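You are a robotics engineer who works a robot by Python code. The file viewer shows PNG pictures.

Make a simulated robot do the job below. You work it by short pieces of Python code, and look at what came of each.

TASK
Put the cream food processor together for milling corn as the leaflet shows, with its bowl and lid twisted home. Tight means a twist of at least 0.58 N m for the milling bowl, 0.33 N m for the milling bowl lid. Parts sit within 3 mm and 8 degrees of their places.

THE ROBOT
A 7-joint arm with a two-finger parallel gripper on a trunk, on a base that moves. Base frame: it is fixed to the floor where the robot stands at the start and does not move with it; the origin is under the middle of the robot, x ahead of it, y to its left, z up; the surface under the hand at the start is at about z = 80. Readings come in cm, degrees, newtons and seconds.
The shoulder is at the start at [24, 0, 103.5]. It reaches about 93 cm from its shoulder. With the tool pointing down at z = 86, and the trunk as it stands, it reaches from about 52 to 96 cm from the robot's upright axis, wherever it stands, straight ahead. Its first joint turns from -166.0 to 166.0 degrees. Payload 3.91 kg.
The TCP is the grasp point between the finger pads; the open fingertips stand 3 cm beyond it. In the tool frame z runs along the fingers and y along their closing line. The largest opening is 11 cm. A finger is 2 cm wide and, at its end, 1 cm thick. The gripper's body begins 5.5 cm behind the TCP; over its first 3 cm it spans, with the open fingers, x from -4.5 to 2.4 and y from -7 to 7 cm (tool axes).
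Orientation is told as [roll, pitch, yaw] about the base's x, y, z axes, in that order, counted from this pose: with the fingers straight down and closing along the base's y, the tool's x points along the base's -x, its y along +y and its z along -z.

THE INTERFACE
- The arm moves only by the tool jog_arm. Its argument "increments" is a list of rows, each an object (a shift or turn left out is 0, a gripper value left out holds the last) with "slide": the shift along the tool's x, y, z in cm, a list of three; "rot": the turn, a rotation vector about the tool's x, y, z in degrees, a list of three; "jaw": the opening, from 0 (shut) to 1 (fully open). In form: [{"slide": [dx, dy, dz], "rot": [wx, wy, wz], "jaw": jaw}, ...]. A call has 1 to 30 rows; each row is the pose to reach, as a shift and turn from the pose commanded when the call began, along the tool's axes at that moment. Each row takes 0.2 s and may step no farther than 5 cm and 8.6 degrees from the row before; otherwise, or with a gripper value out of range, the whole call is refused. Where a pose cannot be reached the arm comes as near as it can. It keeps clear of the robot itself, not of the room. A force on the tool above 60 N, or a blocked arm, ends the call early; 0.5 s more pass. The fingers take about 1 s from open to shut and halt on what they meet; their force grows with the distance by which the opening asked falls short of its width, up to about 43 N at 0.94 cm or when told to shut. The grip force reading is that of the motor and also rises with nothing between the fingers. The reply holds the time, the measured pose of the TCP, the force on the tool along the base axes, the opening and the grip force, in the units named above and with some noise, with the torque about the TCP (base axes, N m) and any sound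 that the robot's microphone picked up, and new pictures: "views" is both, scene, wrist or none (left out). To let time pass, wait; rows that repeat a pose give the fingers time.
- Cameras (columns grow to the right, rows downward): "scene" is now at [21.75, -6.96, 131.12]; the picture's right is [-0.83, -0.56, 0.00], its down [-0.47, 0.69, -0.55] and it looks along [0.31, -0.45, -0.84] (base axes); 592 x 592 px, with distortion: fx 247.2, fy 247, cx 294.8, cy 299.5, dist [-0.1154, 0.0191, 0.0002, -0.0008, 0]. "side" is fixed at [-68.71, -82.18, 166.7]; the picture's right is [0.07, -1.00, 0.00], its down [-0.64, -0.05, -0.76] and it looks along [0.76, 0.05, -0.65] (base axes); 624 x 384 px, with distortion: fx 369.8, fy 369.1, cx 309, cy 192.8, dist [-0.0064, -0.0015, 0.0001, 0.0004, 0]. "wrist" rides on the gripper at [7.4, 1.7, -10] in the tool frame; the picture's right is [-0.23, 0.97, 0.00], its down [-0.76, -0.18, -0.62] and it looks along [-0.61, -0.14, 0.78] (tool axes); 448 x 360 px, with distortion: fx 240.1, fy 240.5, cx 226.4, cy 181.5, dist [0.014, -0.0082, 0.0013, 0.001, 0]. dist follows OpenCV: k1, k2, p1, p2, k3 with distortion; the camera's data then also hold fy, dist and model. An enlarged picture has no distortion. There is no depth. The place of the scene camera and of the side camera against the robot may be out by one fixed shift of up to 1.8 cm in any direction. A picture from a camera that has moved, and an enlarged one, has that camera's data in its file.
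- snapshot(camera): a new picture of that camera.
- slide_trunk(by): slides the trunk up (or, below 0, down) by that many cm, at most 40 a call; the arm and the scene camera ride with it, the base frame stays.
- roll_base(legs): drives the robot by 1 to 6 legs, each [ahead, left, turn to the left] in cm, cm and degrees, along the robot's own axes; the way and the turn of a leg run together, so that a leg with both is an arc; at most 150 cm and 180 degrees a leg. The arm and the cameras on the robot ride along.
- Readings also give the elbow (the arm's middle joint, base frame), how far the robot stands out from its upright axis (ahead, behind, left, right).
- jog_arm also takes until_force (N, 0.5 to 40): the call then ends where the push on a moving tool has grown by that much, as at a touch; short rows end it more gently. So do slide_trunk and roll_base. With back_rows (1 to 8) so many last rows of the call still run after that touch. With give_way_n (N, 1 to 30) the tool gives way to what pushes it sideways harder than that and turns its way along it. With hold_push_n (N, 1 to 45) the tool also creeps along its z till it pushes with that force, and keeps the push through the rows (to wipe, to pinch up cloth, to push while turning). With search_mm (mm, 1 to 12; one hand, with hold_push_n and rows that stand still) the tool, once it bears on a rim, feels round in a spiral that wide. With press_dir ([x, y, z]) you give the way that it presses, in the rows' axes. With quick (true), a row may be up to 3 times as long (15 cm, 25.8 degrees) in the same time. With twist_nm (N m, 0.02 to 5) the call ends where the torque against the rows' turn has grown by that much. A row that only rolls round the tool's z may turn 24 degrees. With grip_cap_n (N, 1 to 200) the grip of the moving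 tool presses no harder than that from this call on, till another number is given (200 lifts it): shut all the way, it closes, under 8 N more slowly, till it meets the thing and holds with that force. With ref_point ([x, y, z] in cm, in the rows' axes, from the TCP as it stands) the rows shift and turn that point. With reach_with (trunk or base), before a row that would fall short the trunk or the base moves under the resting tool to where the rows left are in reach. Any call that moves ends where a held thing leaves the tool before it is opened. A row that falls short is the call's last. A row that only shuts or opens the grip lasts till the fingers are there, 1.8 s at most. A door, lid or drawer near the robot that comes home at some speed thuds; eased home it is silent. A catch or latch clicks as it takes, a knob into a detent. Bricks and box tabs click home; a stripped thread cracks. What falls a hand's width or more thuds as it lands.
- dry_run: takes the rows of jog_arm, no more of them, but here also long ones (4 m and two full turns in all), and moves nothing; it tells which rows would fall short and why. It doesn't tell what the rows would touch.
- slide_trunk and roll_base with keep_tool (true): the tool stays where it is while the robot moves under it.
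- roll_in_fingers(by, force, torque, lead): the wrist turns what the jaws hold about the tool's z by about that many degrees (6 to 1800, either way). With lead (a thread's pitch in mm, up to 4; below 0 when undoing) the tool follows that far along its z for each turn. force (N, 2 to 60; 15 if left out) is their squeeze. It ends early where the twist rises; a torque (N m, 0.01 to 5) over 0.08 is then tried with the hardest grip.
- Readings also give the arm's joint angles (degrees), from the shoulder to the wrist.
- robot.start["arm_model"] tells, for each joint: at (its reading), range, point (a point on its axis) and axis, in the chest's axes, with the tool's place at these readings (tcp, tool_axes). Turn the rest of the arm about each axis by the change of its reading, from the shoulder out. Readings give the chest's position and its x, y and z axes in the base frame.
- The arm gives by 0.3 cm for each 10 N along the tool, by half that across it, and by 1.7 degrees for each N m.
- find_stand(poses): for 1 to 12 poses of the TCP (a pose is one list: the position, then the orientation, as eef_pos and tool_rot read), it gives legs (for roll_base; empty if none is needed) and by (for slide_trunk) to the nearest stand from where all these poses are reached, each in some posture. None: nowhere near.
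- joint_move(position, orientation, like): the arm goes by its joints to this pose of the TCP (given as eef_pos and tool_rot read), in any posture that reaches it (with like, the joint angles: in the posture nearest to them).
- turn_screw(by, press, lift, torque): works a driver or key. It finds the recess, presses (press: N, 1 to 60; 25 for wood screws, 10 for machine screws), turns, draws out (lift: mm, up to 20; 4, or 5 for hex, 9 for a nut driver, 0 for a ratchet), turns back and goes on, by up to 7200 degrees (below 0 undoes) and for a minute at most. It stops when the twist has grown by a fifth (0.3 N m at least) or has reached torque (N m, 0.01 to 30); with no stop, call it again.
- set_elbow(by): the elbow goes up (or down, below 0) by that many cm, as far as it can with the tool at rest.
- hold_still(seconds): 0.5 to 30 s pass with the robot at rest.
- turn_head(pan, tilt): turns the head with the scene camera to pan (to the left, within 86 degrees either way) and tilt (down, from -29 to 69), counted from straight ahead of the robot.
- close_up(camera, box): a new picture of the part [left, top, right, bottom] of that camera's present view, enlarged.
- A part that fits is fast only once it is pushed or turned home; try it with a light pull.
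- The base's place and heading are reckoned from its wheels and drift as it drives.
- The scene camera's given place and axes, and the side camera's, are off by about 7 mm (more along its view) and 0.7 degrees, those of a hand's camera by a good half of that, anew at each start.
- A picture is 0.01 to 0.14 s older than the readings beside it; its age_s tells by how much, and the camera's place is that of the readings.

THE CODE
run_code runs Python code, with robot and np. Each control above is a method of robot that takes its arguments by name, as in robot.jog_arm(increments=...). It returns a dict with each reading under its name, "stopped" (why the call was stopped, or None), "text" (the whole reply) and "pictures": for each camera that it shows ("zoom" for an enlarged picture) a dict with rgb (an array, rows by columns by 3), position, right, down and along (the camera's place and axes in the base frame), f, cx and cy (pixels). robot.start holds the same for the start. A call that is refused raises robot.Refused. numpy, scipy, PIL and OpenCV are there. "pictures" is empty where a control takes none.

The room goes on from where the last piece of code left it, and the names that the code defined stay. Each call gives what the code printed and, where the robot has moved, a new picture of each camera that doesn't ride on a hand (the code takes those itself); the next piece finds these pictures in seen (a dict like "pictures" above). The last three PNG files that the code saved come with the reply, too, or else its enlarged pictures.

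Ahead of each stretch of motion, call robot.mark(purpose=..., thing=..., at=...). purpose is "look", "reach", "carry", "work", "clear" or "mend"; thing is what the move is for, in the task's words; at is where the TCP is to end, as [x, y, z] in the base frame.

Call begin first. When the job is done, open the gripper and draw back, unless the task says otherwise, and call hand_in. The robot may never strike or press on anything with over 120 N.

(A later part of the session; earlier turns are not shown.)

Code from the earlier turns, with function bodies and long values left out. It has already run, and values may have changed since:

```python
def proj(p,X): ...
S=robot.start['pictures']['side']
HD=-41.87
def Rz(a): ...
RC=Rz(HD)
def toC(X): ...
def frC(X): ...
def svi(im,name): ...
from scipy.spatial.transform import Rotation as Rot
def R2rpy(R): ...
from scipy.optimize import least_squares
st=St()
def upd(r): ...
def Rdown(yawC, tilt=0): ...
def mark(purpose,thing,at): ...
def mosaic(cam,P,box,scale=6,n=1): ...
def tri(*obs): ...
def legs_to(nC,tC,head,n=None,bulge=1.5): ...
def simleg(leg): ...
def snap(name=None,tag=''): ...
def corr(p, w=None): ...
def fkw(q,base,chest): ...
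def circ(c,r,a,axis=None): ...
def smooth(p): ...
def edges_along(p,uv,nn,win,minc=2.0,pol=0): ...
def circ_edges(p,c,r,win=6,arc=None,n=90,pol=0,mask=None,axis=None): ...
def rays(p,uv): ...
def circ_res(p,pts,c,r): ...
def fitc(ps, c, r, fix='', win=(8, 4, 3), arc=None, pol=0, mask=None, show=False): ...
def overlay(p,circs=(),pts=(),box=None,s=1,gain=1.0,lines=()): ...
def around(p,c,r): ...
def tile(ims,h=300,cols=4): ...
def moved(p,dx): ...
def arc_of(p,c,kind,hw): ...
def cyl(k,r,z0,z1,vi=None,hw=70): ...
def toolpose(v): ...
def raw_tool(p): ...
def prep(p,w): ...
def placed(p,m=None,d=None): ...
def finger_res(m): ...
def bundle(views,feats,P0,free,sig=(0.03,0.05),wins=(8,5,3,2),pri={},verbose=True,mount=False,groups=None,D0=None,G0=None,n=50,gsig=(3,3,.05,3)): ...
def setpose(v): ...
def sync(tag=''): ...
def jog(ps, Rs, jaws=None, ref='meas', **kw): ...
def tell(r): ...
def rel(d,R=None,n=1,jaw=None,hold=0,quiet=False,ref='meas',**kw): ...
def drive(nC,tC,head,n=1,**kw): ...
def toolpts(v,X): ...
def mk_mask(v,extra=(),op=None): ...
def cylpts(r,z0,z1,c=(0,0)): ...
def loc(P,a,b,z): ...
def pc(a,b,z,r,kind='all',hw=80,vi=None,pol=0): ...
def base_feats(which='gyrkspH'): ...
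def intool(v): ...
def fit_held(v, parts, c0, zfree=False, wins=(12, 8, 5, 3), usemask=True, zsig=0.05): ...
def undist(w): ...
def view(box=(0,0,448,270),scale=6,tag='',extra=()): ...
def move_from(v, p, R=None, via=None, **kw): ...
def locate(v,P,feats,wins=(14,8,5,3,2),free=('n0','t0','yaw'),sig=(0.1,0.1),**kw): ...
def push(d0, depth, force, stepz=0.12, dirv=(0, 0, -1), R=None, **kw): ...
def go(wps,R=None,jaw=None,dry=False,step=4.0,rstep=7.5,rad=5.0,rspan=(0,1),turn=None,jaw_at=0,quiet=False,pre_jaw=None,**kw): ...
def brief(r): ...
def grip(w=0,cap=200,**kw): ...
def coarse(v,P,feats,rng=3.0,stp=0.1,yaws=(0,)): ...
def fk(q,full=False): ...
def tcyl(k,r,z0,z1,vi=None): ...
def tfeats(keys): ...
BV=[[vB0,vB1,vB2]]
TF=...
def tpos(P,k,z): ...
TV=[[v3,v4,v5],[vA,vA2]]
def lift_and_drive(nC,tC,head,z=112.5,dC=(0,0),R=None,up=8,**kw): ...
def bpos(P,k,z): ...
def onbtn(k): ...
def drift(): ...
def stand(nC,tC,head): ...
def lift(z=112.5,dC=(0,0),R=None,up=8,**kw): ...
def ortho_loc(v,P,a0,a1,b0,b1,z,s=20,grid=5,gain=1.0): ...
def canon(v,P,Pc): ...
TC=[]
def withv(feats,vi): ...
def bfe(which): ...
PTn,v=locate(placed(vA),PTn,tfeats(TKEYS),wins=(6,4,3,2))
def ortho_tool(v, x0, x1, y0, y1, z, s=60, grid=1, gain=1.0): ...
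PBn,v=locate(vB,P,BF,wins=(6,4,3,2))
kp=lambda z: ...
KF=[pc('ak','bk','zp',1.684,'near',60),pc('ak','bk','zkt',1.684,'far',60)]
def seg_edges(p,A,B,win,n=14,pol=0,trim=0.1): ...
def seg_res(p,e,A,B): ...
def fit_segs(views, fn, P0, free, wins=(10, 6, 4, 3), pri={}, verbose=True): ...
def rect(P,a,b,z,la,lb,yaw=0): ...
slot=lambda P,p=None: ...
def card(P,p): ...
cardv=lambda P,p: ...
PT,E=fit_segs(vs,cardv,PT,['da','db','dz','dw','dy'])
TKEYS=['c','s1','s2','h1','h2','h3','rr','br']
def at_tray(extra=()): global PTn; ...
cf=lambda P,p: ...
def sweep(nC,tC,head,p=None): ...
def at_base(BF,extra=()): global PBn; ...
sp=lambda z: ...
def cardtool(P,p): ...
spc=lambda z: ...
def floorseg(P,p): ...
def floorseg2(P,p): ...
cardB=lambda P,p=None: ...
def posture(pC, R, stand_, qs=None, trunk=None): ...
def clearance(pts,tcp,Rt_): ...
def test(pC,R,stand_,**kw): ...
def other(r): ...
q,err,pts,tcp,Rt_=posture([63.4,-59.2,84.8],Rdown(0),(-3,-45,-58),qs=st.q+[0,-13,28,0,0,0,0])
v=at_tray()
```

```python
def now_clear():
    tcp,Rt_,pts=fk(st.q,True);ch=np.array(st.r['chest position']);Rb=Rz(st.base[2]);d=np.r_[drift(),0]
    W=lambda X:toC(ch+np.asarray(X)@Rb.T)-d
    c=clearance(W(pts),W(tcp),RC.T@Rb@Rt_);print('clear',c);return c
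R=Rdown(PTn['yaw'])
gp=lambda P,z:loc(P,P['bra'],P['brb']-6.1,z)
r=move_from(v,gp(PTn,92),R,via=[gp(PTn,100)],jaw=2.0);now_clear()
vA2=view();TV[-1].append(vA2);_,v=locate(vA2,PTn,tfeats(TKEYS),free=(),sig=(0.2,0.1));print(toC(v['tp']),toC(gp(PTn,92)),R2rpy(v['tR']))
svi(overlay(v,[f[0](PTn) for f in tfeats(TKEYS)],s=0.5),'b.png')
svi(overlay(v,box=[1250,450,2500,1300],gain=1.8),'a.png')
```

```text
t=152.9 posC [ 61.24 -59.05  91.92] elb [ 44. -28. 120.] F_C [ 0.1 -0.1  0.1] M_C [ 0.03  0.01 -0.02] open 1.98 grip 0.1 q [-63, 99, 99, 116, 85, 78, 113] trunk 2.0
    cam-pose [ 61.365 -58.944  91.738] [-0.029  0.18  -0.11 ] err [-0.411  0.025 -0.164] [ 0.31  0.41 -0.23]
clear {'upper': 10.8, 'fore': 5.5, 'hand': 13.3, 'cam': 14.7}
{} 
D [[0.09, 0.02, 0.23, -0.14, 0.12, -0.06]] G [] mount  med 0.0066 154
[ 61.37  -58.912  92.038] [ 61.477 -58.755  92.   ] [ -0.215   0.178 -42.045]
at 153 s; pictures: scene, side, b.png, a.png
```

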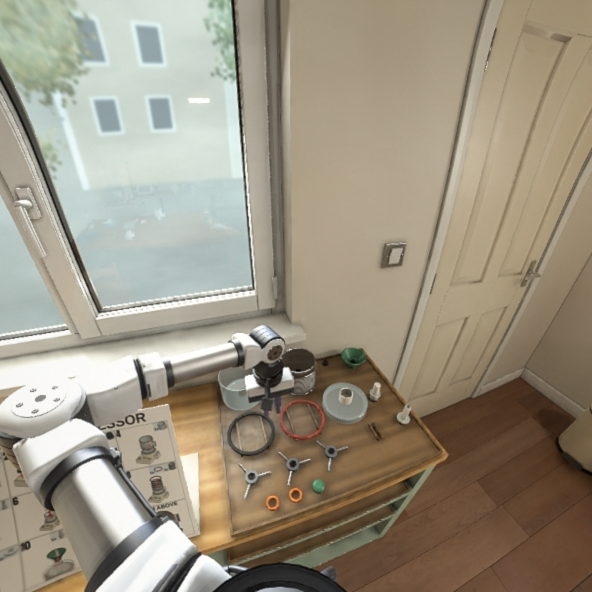

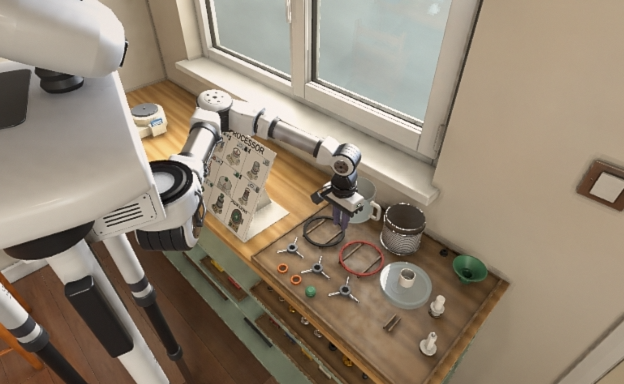

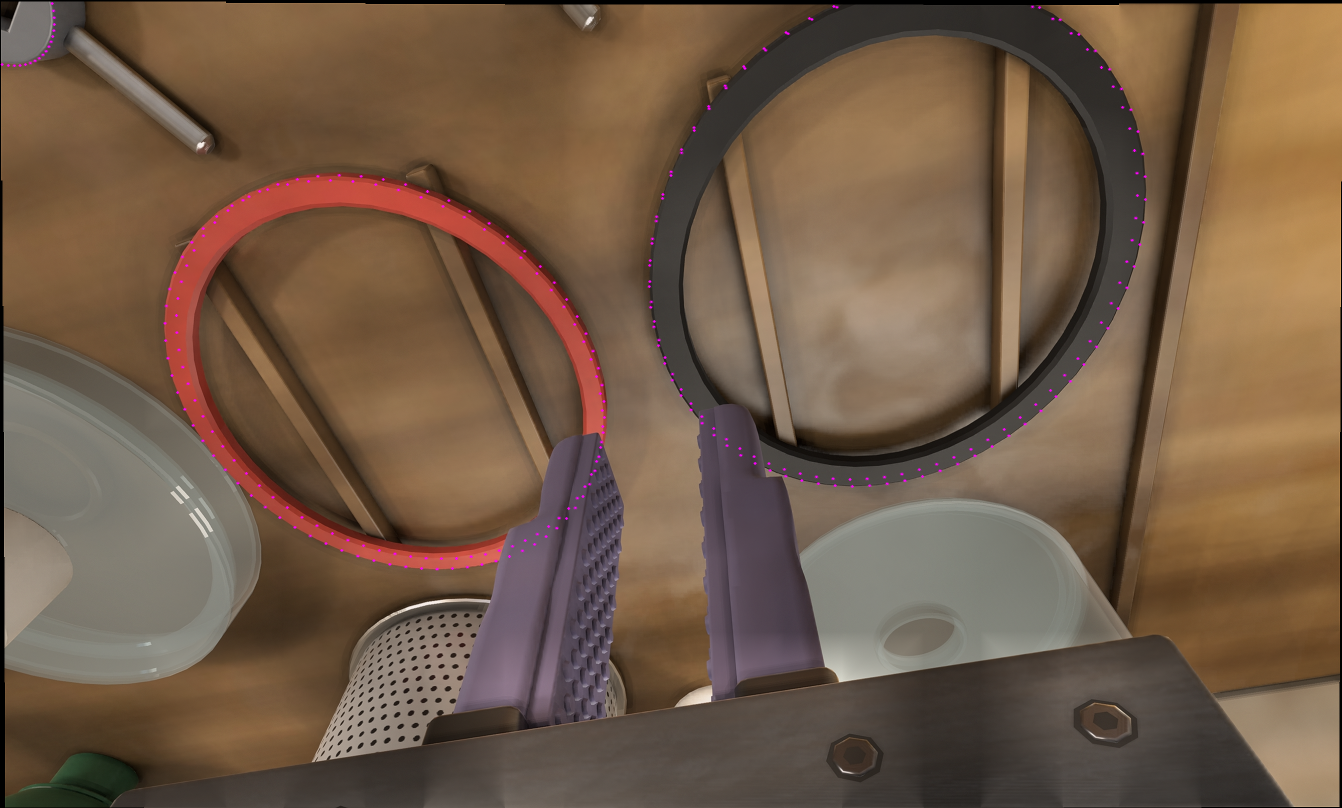

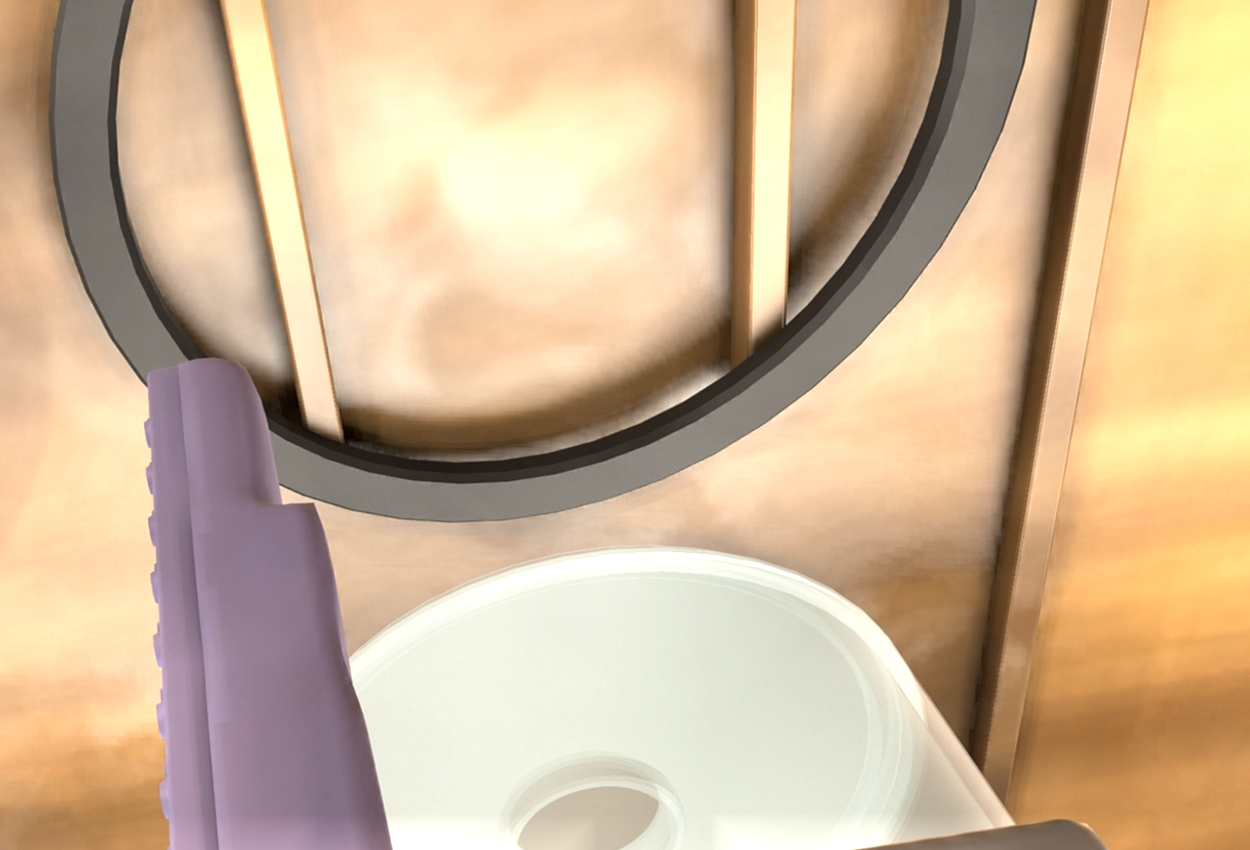

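```python
Hc=seen['scene'];Zh=mosaic('scene',Hc,[140,380,200,440]);Zs=mosaic('side',S,[250,130,300,180])
svi(tile([Zh['rgb'],Zs['rgb']],500),'a.png');print(Zh['rgb'].shape,Zs['rgb'].shape)
X,e=tri((Hc,(170,405)),(S,(276.3,153.8)));print('leaflet corner',toC(X),e,'canon',toC(X)[:2]-drift())
PT.update(Rbi=5.65,Rri=5.72)
TF['bri']=[pc('bra','brb','zbr0','Rbi','far',70),pc('bra','brb','zbr1','Rbi','near',70)]
TF['rri']=[pc('rra','rrb','zrr0','Rri','far',70),pc('rra','rrb','zrr1','Rri','near',70)]
TC2=[canon(placed(x),PTn,PT) for x in TV[-1]]
vs=[placed(TC[i]) for i in (0,1,3,6,9)]+TC2;gr=[-1,-1,0,1,2,3,3]
fe=tfeats(['rr','br','bri','rri','h1','h2','h3'])+withv(tfeats(['c','s1','s2']),[0,1,2,3,4])
P,V,E=bundle(vs,fe,PT,['rra','rrb','Rrr','zrr1','zrr0','bra','brb','Rbr','zbr1','zbr0','Rbi','Rri'],sig=(0.08,0.08),wins=(5,3,2),groups=gr,n=30)
svi(overlay(V[6],[f[0](P) for f in tfeats(['rr','br','bri','rri'])],[e for _,j,e in E if j==6],box=[300,0,2400,1200],s=0.8,gain=1.3),'b.png')
```

```text
(422, 426, 3) (300, 300, 3)
leaflet corner [ 57.594 -37.336 106.383] [0.73, 0.73] canon [ 59.472 -37.737]
{'rra': 8.733, 'rrb': 3.993, 'Rrr': 6.472, 'zrr1': 82.033, 'zrr0': 81.648, 'bra': 8.375, 'brb': 18.957, 'Rbr': 6.589, 'zbr1': 82.002, 'zbr0': 81.618, 'Rbi': 5.658, 'Rri': 5.761} 
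D [[0.05, 0.08, -0.03, 0.09, -0.04, 0.0], [-0.02, -0.04, -0.03, -0.03, 0.02, -0.03], [0.0, 0.0, 0.0, 0.07, 0.02, -0.0], [0.0, 0.0, 0.02, 0.02, 0.05, -0.0], [0.0, 0.0, -0.0, -0.04, 0.04, -0.0], [0.01, 0.01, 0.06, -0.02, -0.0, 0.03], [-0.01, -0.01, -0.02, -0.03, 0.04, -0.03]] G [[0.05, 0.14, 0.0, -0.04], [0.07, 0.14, 0.01, -0.04], [0.04, 0.17, -0.0, -0.04], [-0.03, 0.01, 0.01, -0.03]] mount  med 0.0052 2138
at 153 s; pictures: a.png, b.png
```

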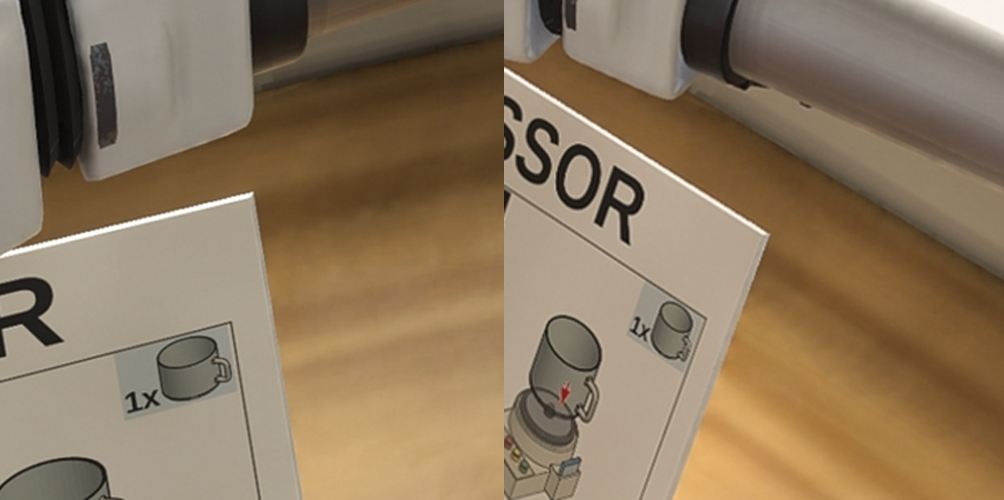

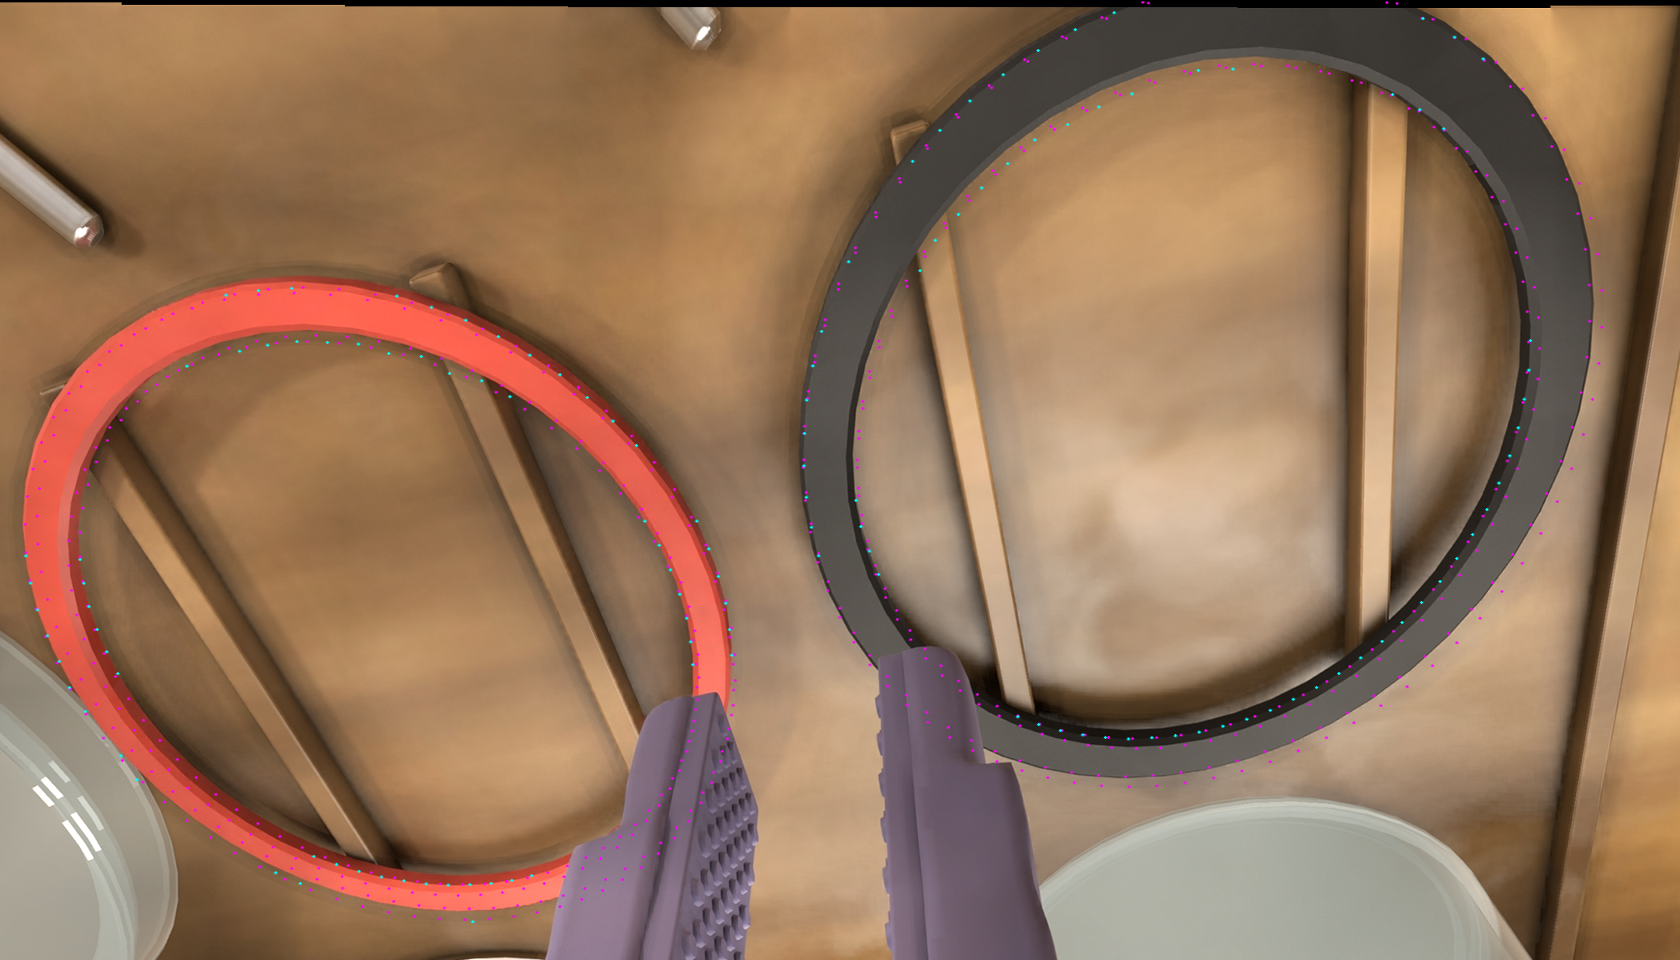

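```python
D0=np.zeros((7,6));vs[6]=canon(v,PTn,PT)
P,V,E=bundle(vs,fe,PT,['rra','rrb','Rrr','zrr1','zrr0','bra','brb','Rbr','zbr1','zbr0','Rbi','Rri'],sig=(0.12,0.08),wins=(6,4,3,2),groups=gr,n=30,G0=bundle.G)
svi(overlay(V[6],[f[0](P) for f in tfeats(['rr','br','bri','rri'])],[e for _,j,e in E if j==6],box=[300,0,2400,1200],s=0.8,gain=1.3),'b.png')
print(toC(V[6]['tp']),toC(vs[6]['tp']))
```

```text
{'rra': 8.733, 'rrb': 3.994, 'Rrr': 6.474, 'zrr1': 82.041, 'zrr0': 81.648, 'bra': 8.373, 'brb': 18.955, 'Rbr': 6.588, 'zbr1': 82.007, 'zbr0': 81.622, 'Rbi': 5.657, 'Rri': 5.762} 
D [[0.05, 0.09, -0.02, 0.08, -0.04, -0.0], [-0.02, -0.04, -0.04, -0.02, 0.02, -0.03], [0.0, 0.0, 0.01, 0.06, 0.03, -0.0], [0.0, 0.0, 0.03, 0.01, 0.06, -0.0], [0.0, 0.0, -0.0, -0.06, 0.04, -0.0], [-0.01, 0.05, 0.07, -0.02, 0.01, -0.04], [0.01, -0.05, -0.04, 0.13, -0.05, 0.04]] G [[0.04, 0.14, 0.0, -0.04], [0.06, 0.14, 0.0, -0.04], [0.04, 0.17, -0.0, -0.04], [0.01, 0.01, 0.0, 0.06]] mount  med 0.0048 2222
[ 63.291 -59.338  91.998] [ 63.251 -59.315  92.038]
at 153 s; pictures: b.png
```

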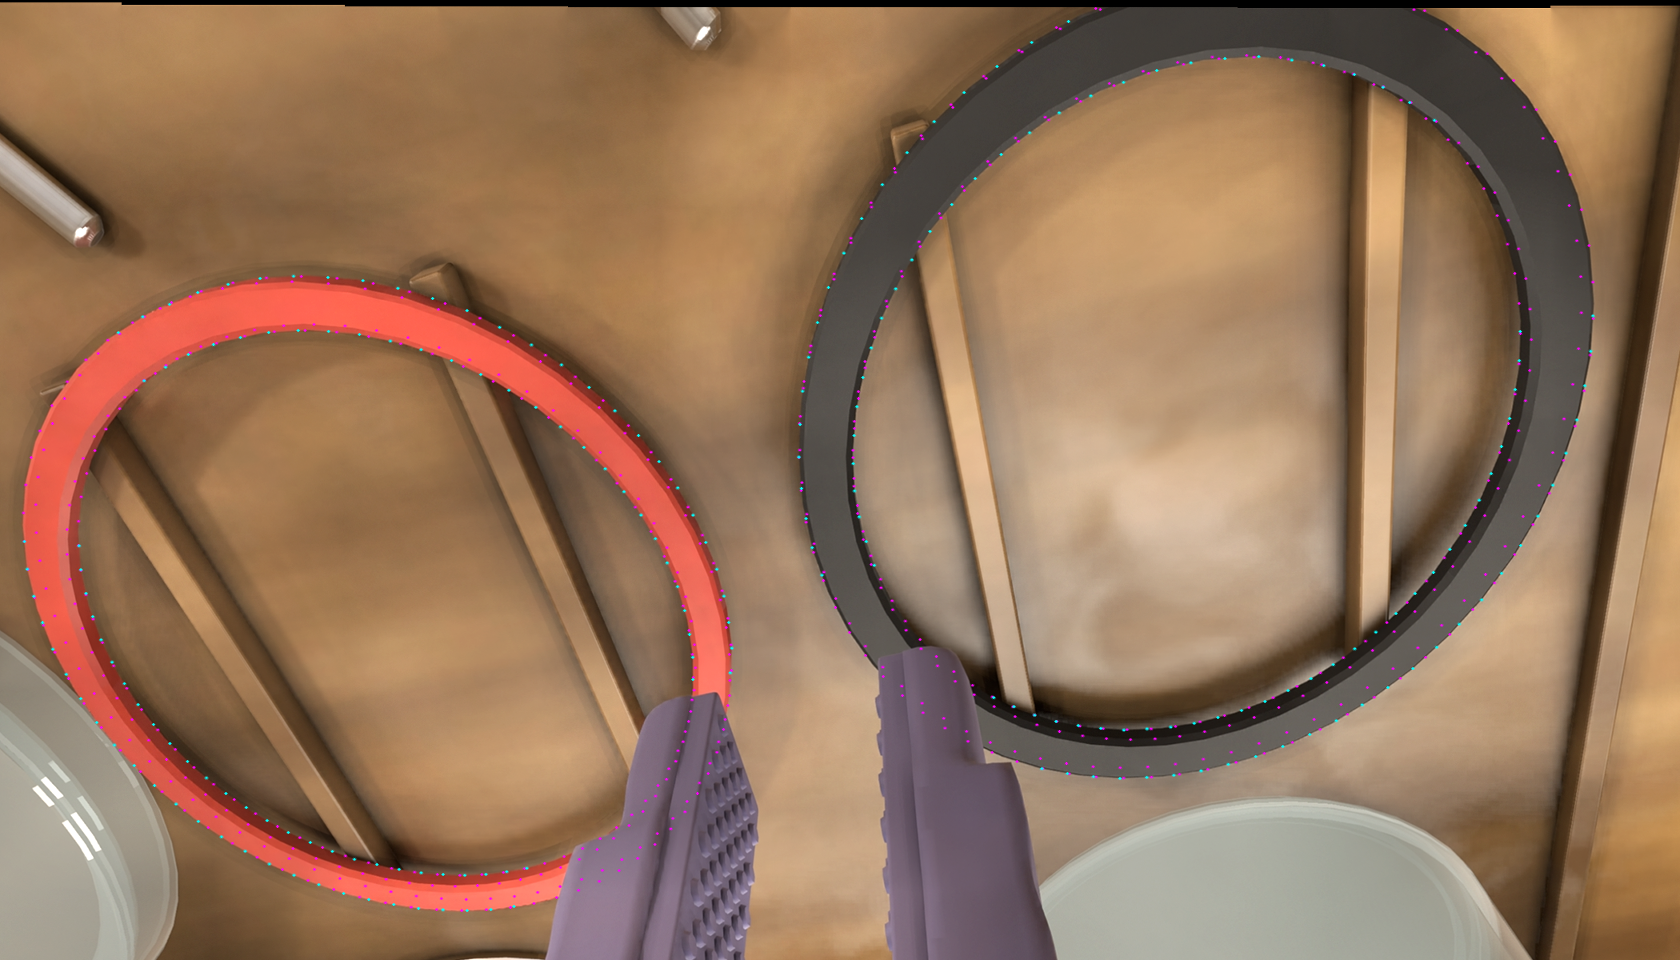

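```python
for k in ['rra','rrb','Rrr','zrr1','zrr0','bra','brb','Rbr','zbr1','zbr0','Rbi','Rri']: PT[k]=P[k];PTn[k]=P[k]
r=other(robot.set_elbow(by=7));now_clear()
vA2=view();RK=['rr','br','bri','rri'];_,v=locate(vA2,PTn,tfeats(RK),free=(),sig=(0.2,0.1))
gp=lambda P,z:loc(P,P['bra'],P['brb']-6.1,z)
r=move_from(v,gp(PTn,86.0),R,step=2.5);now_clear()
vA2=view();_,v=locate(vA2,PTn,tfeats(RK),free=(),sig=(0.2,0.1));print(toC(v['tp']),toC(gp(PTn,86)),R2rpy(v['tR'])-[0,0,HD])
svi(overlay(v,[f[0](PTn) for f in tfeats(RK)],v['E'],s=0.5,gain=1.3),'b.png')
```

```text
t=153.9 posC [ 61.24 -59.04  91.91] elb [ 45. -30. 126.] F_C [-0.2  0.9 -0.3] M_C [ 0.    0.03 -0.05] open 1.98 grip 0.0 q [-60, 111, 108, 116, 77, 66, 115] trunk 2.0
    cam-pose [ 61.365 -58.929  91.727] [-0.041  0.19  -0.083] err [-0.411  0.041 -0.175] [ 0.31  0.43 -0.2 ]
clear {'upper': 16.3, 'fore': 8.9, 'hand': 13.3, 'cam': 14.6}
{} 
D [[0.09, -0.04, 0.19, 0.05, 0.07, 0.05]] G [] mount  med 0.0044 357
t=155.2 posC [ 61.27 -58.71  85.82] elb [ 46. -30. 123.] F_C [ 0.   0.8 -0.5] M_C [0.01 0.01 0.03] open 1.98 grip 0.0 q [-58, 106, 114, 115, 84, 62, 112] trunk 2.0
    cam-pose [ 61.245 -58.651  85.937] [-0.146 -0.098 -0.164] err [-0.616  0.119  0.025] [ 0.18  0.53 -0.33]
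clear {'upper': 12.6, 'fore': 4.8, 'hand': 12.9, 'cam': 14.4}
{} 
D [[0.08, -0.06, 0.1, 0.08, 0.07, 0.05]] G [] mount  med 0.0071 328
[ 61.356 -58.665  85.988] [ 61.492 -58.742  86.   ] [-0.13   0.007 -0.11 ]
at 155 s; pictures: scene, side, b.png
```

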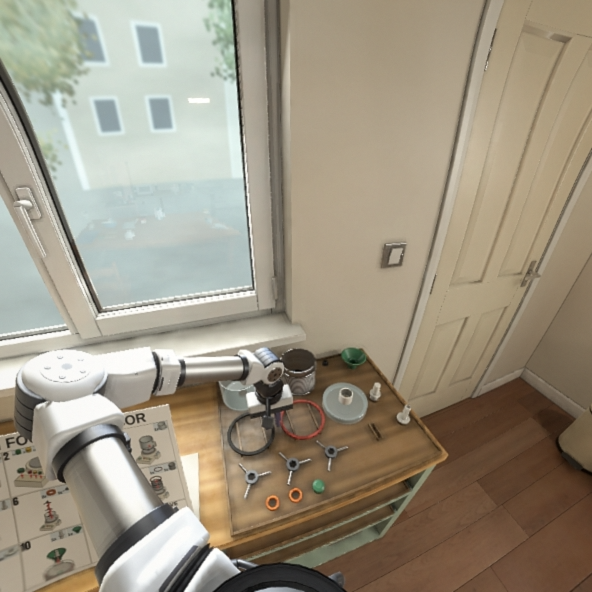

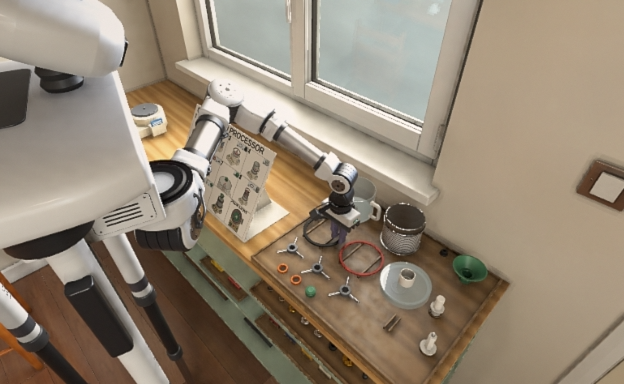

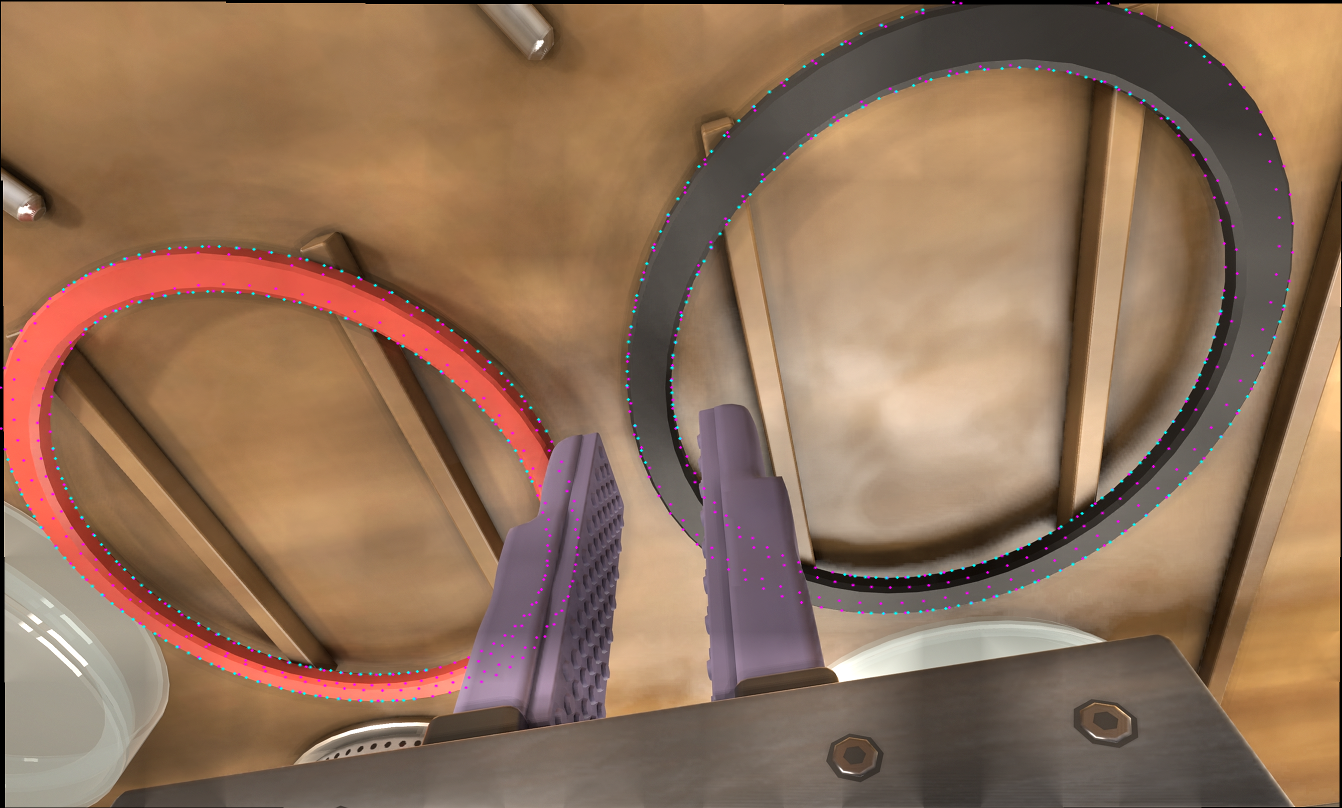

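```python
gp=lambda P,z:loc(P,P['bra'],P['brb']-6.08,z)
r=move_from(v,gp(PTn,84.6),R,step=0.8)
r=grip(0,cap=30)
vg=view();_,v=locate(vg,PTn,tfeats(['rr','rri']),free=(),sig=(0.2,0.1));print(toC(v['tp']),'centre in tool',(tpos(PTn,'br',PTn['zbr0'])-v['tp'])@v['tR'])
def fit_ring(v,parts,c0,tilt0=(0,0),wins=(14,8,5,3),zsig=None,mask=None):
    # parts: (r, height over c, kind, halfwidth); c0 in tool axes; returns centre and axis (up) in tool axes
    q=intool(v);smooth(q);Fm=np.array([1,-1,-1.]);x=np.r_[np.array(c0,float)*Fm,tilt0];x0=x.copy();mk=mk_mask(dict(v))['mask'] if mask is None else mask
    ax=lambda x:Rot.from_rotvec(np.radians([x[3],x[4],0])).as_matrix()
    for w in wins:
        A=ax(x);E=[circ_edges(q,x[:3]+A[:,2]*pt[1],pt[0],w*q['f']/1440,arc_of(q,x[:3],pt[2],pt[3]),n=70,mask=mk,axis=A,pol=pt[4] if len(pt)>4 else 0) for pt in parts]
        def f(x):
            A=ax(x);out=[]
            for e,pt in zip(E,parts):
                if len(e)==0: continue
                c=x[:3]+A[:,2]*pt[1];o,d=rays(q,e);X=o+d*(((c-o)@A[:,2])/(d@A[:,2]))[:,None];out.append(np.linalg.norm(X-c,axis=1)-pt[0])
            return np.concatenate(out+[(x-x0)*[1e-3,1e-3,1e-3,1e-3,1e-3]])
        s=least_squares(f,x,loss='cauchy',f_scale=0.015);x=s.x
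    A=ax(x);im=overlay(q,pts=[e for e in E if len(e)]+[proj(q,circ(x[:3]+A[:,2]*pt[1],pt[0],np.arange(0,360,90),A)) for pt in parts],lines=[circ(x[:3]+A[:,2]*pt[1],pt[0],np.arange(0,361,4),A) for pt in parts],s=0.5,gain=1.3)
    print('centre',x[:3]*Fm,'tilt',x[3:].round(2),'med',np.median(np.abs(s.fun)).round(4),[len(e) for e in E])
    return x[:3]*Fm,A[:,2]*Fm,x[3:],im
BRG=[(6.588,0,'near',75),(6.588,0.385,'far',75),(5.657,0,'far',75),(5.657,0.385,'near',75)]
c,ax_,tl,im=fit_ring(vg,BRG,[0,6.08,3.0])
if r['opening']>0.6:
    mark('carry','black ring',loc(PBn,6.08,0,91.8))
    r=go([st.cp+[0,0,4]],step=2);vg=view();c,ax_,tl,im=fit_ring(vg,BRG,c,tl,wins=(30,20,10,5,3))
svi(im,'a.png')
```

```text
t=156.0 posC [ 61.16 -58.95  84.58] elb [ 46. -31. 122.] F_C [-0.5  0.3  0. ] M_C [-0.01  0.01  0.04] open 1.98 grip 0.1 q [-57, 105, 116, 114, 86, 61, 111] trunk 2.0
    cam-pose [ 61.32  -58.727  84.596] [ 0.292 -0.341  0.414] err [-0.677  0.1    0.072] [0.25 0.15 0.13]
t=157.2 posC [ 61.18 -58.96  84.57] elb [ 46. -31. 122.] F_C [-0.1  0.1  0.2] M_C [-0.04 -0.03 -0.01] open 0.92 grip 27.4 q [-57, 105, 116, 114, 86, 61, 111] trunk 2.0
     {'mean force': [0.02, -0.12, -0.08]}
    cam-pose [ 61.332 -58.74   84.591] [ 0.264 -0.373  0.412] err [-0.665  0.088  0.067] [0.21 0.14 0.13]
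{} 
D [[0.13, 0.18, 0.25, -0.01, 0.08, -0.0]] G [] mount  med 0.0169 137
[ 61.25  -58.608  84.833] centre in tool [-0.267  5.953  3.233]
centre [-0.057  6.063  3.074] tilt [-0.63 -0.17] med 0.0049 [36, 57, 64, 58]
t=158.3 posC [ 61.35 -58.77  88.39] elb [ 45. -30. 125.] F_C [-0.   0.6  0.2] M_C [0. 0. 0.] open 0.91 grip 26.8 q [-59, 108, 111, 116, 82, 64, 113] trunk 2.0
    cam-pose [ 61.436 -58.605  88.628] [ 0.251 -0.273  0.426] err [-0.561  0.222  0.104] [0.26 0.22 0.15]
centre [-0.058  6.063  3.077] tilt [-0.63 -0.15] med 0.005 [39, 58, 65, 58]
at 158 s; pictures: scene, side, a.png
```

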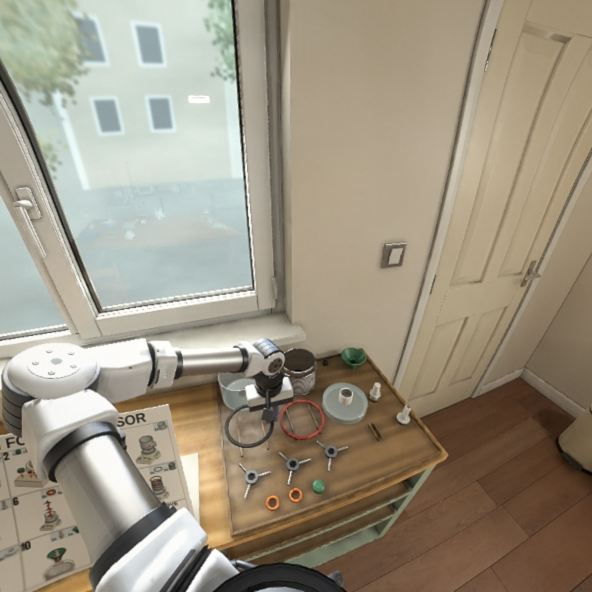

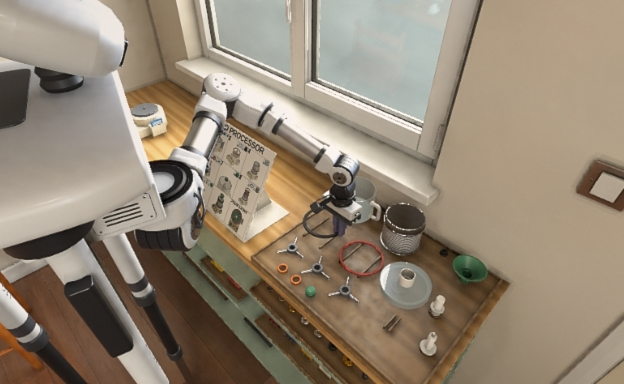

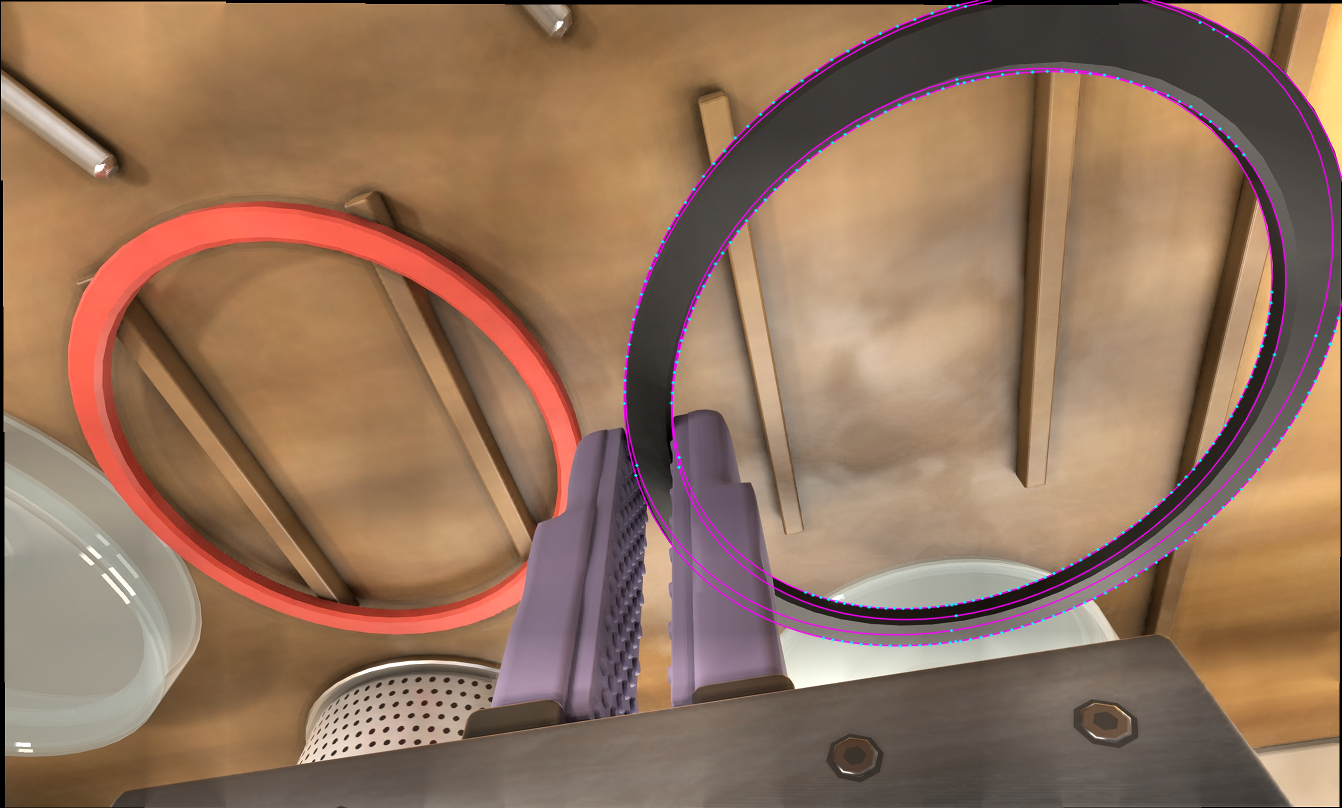

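```python
ringc,ringax,ringtl=c.copy(),ax_.copy(),tl.copy()
r=lift(z=114,dC=(2,0),up=10)
sweep(-3,-1,-5)
r=stand(-3,-1,-5)
def ringmask(c,r0,r1,z0,z1):
    out=[]
    for a in range(0,360,10): out.append(np.vstack([circ([c[0],c[1],z],r_,[a-1,a+11]) for r_ in(r0,r1) for z in(z0,z1)]))
    return out
RX=ringmask(ringc,5.6,6.65,2.5,3.3)
BF=bfe('sp')+KF
v=at_base(BF,RX);svi(overlay(v,[f[0](PBn) for f in BF],v['E'],s=0.5),'a.png')
c,ax_,tl,im=fit_ring(BV[-1][0],BRG,ringc,ringtl)
```

```text
t=160.4 posC [ 63.47 -58.76 114.21] elb [ 43. -30. 129.] F_C [-0.  -0.7  0.5] M_C [-0.01 -0.01 -0.01] open 0.92 grip 27.7 q [-63, 113, 77, 103, 65, 96, 120] trunk 2.0
    cam-pose [ 63.512 -58.813 114.336] [ 0.258 -0.184  0.408] err [-0.485  0.014  0.336] [0.33 0.29 0.13]
swing: max n 71.6, nearest to leaflet top 8.9, end [50.1 45.5]
peak n 2.1
t=164.2 posC [ 47.91  45.8  114.15] elb [ 12.  47. 129.] F_C [ 0.4  1.2 -0.6] M_C [-0.04 -0.02  0.04] open 0.91 grip 26.8 q [-63, 112, 77, 103, 65, 96, 120] trunk 2.1
    cam-pose [ 48.019  45.868 114.319] [ 0.043 -0.31  52.606] err [-0.31  -0.375  0.335] [-0.02  0.44  0.13]
baseC [-5.352 -0.097] -5.3
coarse [2.89 0.2  0.1  0.  ]
{'n0': 51.808, 't0': 48.214, 'yaw': 0.797} 
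D [[0.0, 0.0, -0.05, -0.04, -0.03, 0.0]] G [] mount  med 0.0073 203
centre [-0.059  6.063  3.085] tilt [-0.56 -0.16] med 0.0045 [40, 58, 65, 56]
at 164 s; pictures: scene, side, a.png
```

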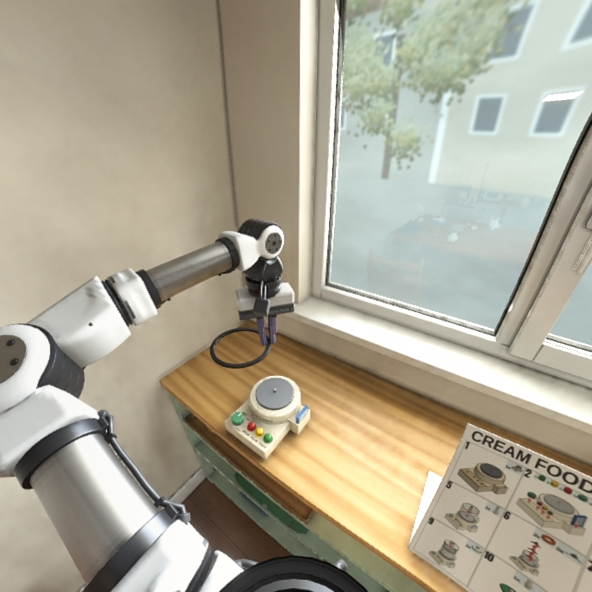

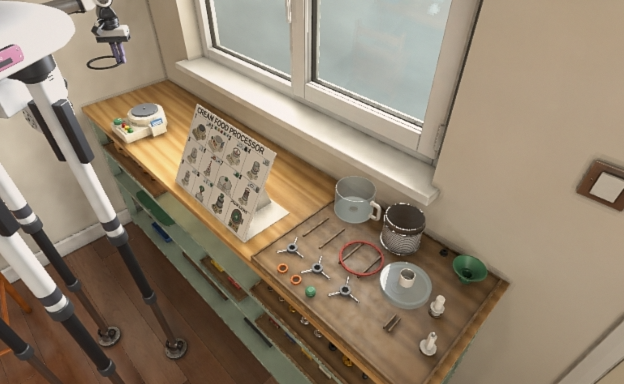

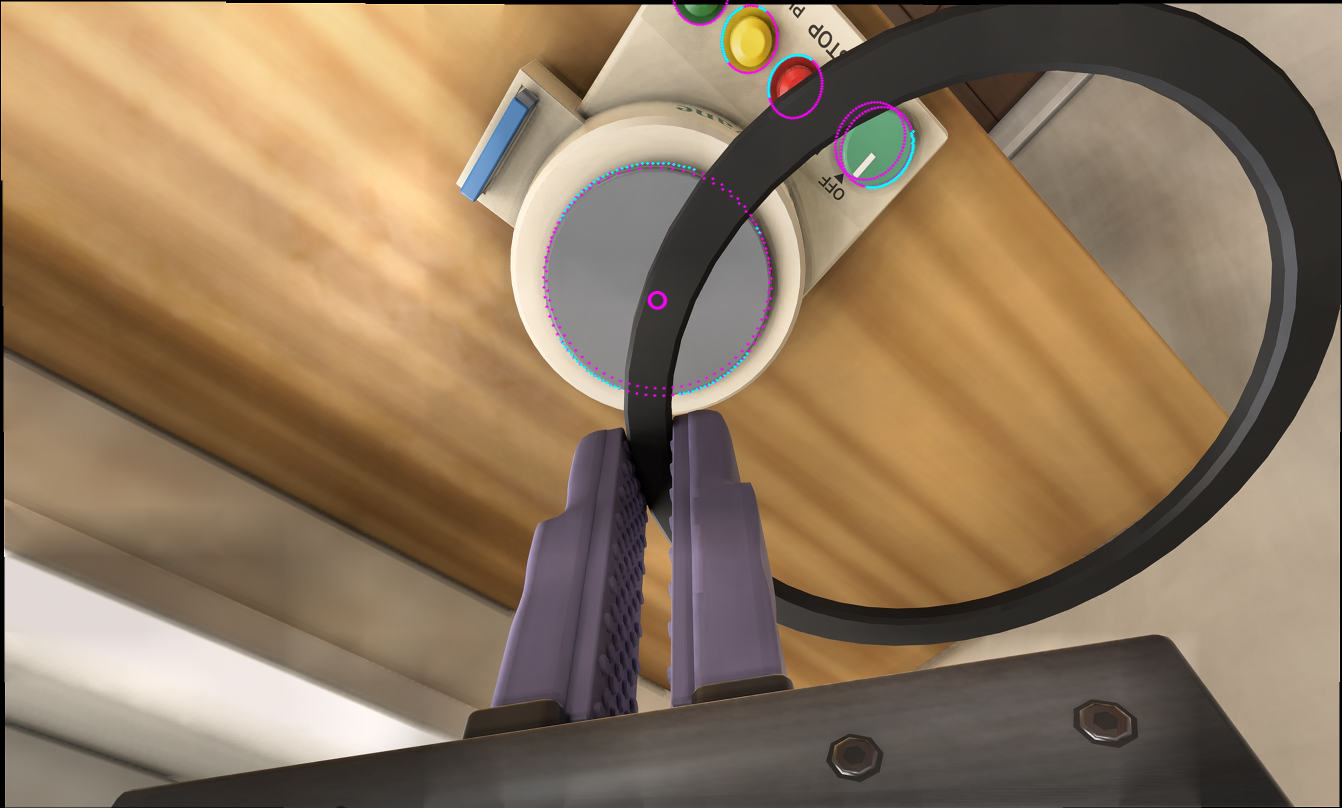

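```python
def align(R,a_tool,a_world):
    a=R@a_tool;a/=np.linalg.norm(a);w=np.cross(a,a_world);s=np.linalg.norm(w)
    return R if s<1e-9 else Rot.from_rotvec(w/s*np.arctan2(s,a@a_world)).as_matrix()@R
ringc,ringax=c.copy(),ax_.copy()
R=Rdown(53);yd=R[:,1];up=np.array([0,0,1.])*np.cos(np.radians(2.5))+yd*np.sin(np.radians(2.5))
R=align(R,ringax,up);cen=lambda z:loc(PBn,0,0,z)
r=move_from(v,cen(90.3)-R@ringc,R,via=[cen(98)-R@ringc],step=3.5)
vB=view(extra=RX);BV[-1].append(vB);_,v=locate(vB,PBn,BF,free=(),sig=(0.2,0.1),wins=(10,6,4,3,2))
c,ax_,tl,im=fit_ring(vB,BRG,ringc,ringtl)
print('ring centre',toC(v['tp']+v['tR']@c),'want',toC(cen(90.3)),'axis',toC(v['tR']@ax_))
svi(overlay(v,[f[0](PBn) for f in BF],v['E'],s=0.5),'a.png')
```

```text
t=166.3 posC [56.3  44.23 93.72] elb [ 20.  50. 119.] F_C [0.6 0.1 1.1] M_C [ 0.02 -0.02 -0.02] open 0.91 grip 27.0 q [-50, 97, 97, 100, 83, 80, 114] trunk 2.1
    cam-pose [56.274 44.354 93.809] [-2.513 -0.028 52.75 ] err [-0.551 -0.662  0.325] [ 0.45  0.64 -0.15]
{} 
D [[0.09, -0.21, 0.12, 0.11, 0.08, -0.0]] G [] mount  med 0.0081 106
centre [-0.056  6.063  3.085] tilt [-0.54 -0.18] med 0.0046 [39, 58, 65, 56]
ring centre [51.801 47.843 90.557] want [51.808 48.214 90.3  ] axis [-0.023  0.022  0.999]
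at 166 s; pictures: scene, side, a.png
```

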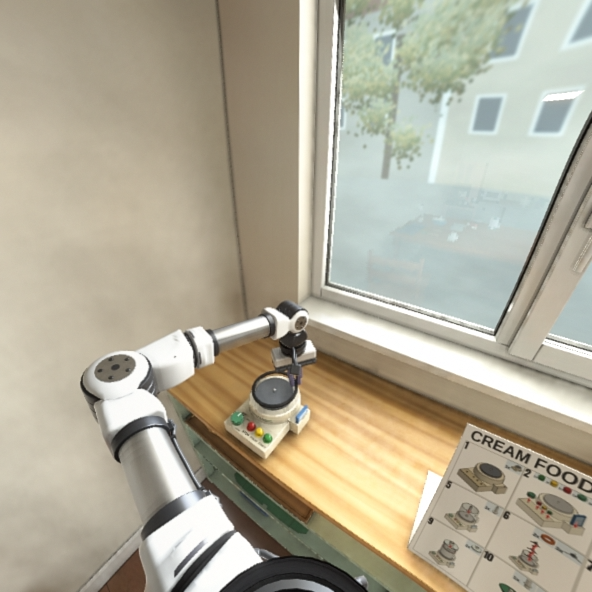

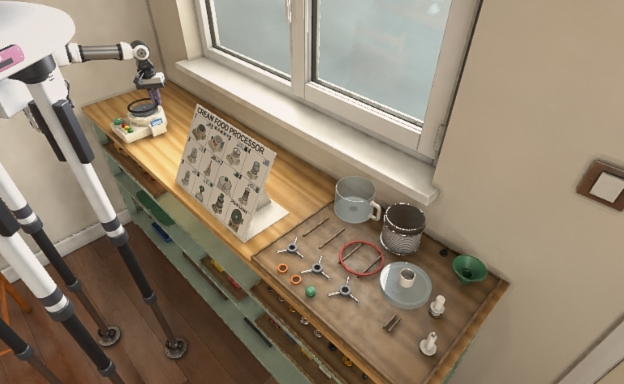

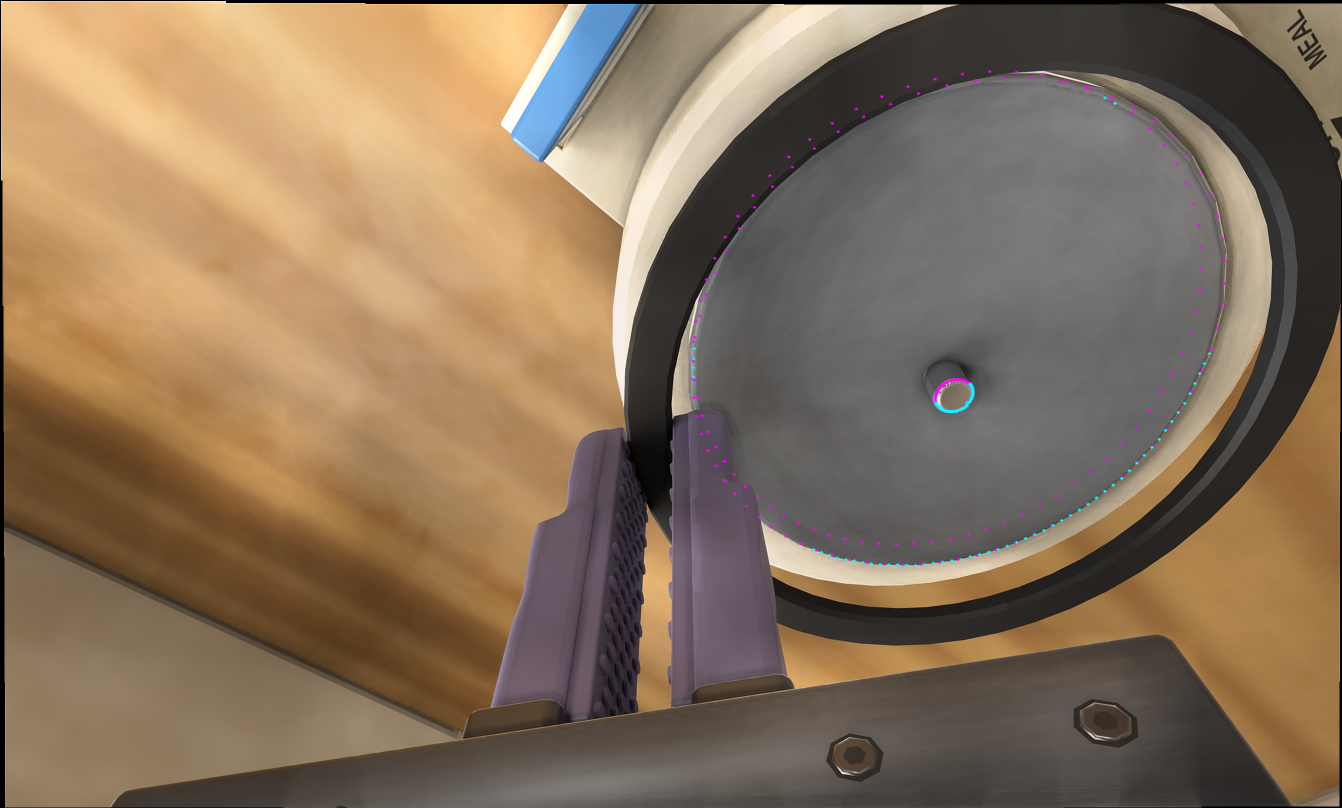

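```python
PF=[pc(0,0,'zpl','rp','far',125,None,1),pc(0,0,'zpl','rp','far',60,None,1),pc(0,0,'zsh','rsh','far',100)]
v0=dict(v);v0=placed(v0)
_,v=locate(v0,PBn,PF,free=(),sig=(0.3,0.1),wins=(12,9,6,4,3,2),n=120)
print('ring centre',toC(v['tp']+v['tR']@c),'want',toC(cen(90.3)),'axis',toC(v['tR']@ax_),'raw',toC(vB['tp']),toC(v['tp']))
svi(overlay(v,[f[0](PBn) for f in PF],v['E'],box=[1300,80,2600,1200]),'a.png')
```

```text
{} 
D [[0.03, -0.0, -0.06, 0.23, 0.06, -0.0]] G [] mount  med 0.0056 334
ring centre [51.813 47.865 90.522] want [51.808 48.214 90.3  ] axis [-0.02  0.02  1.  ] raw [56.285 44.306 93.773] [56.512 44.225 93.832]
at 166 s; pictures: a.png
```

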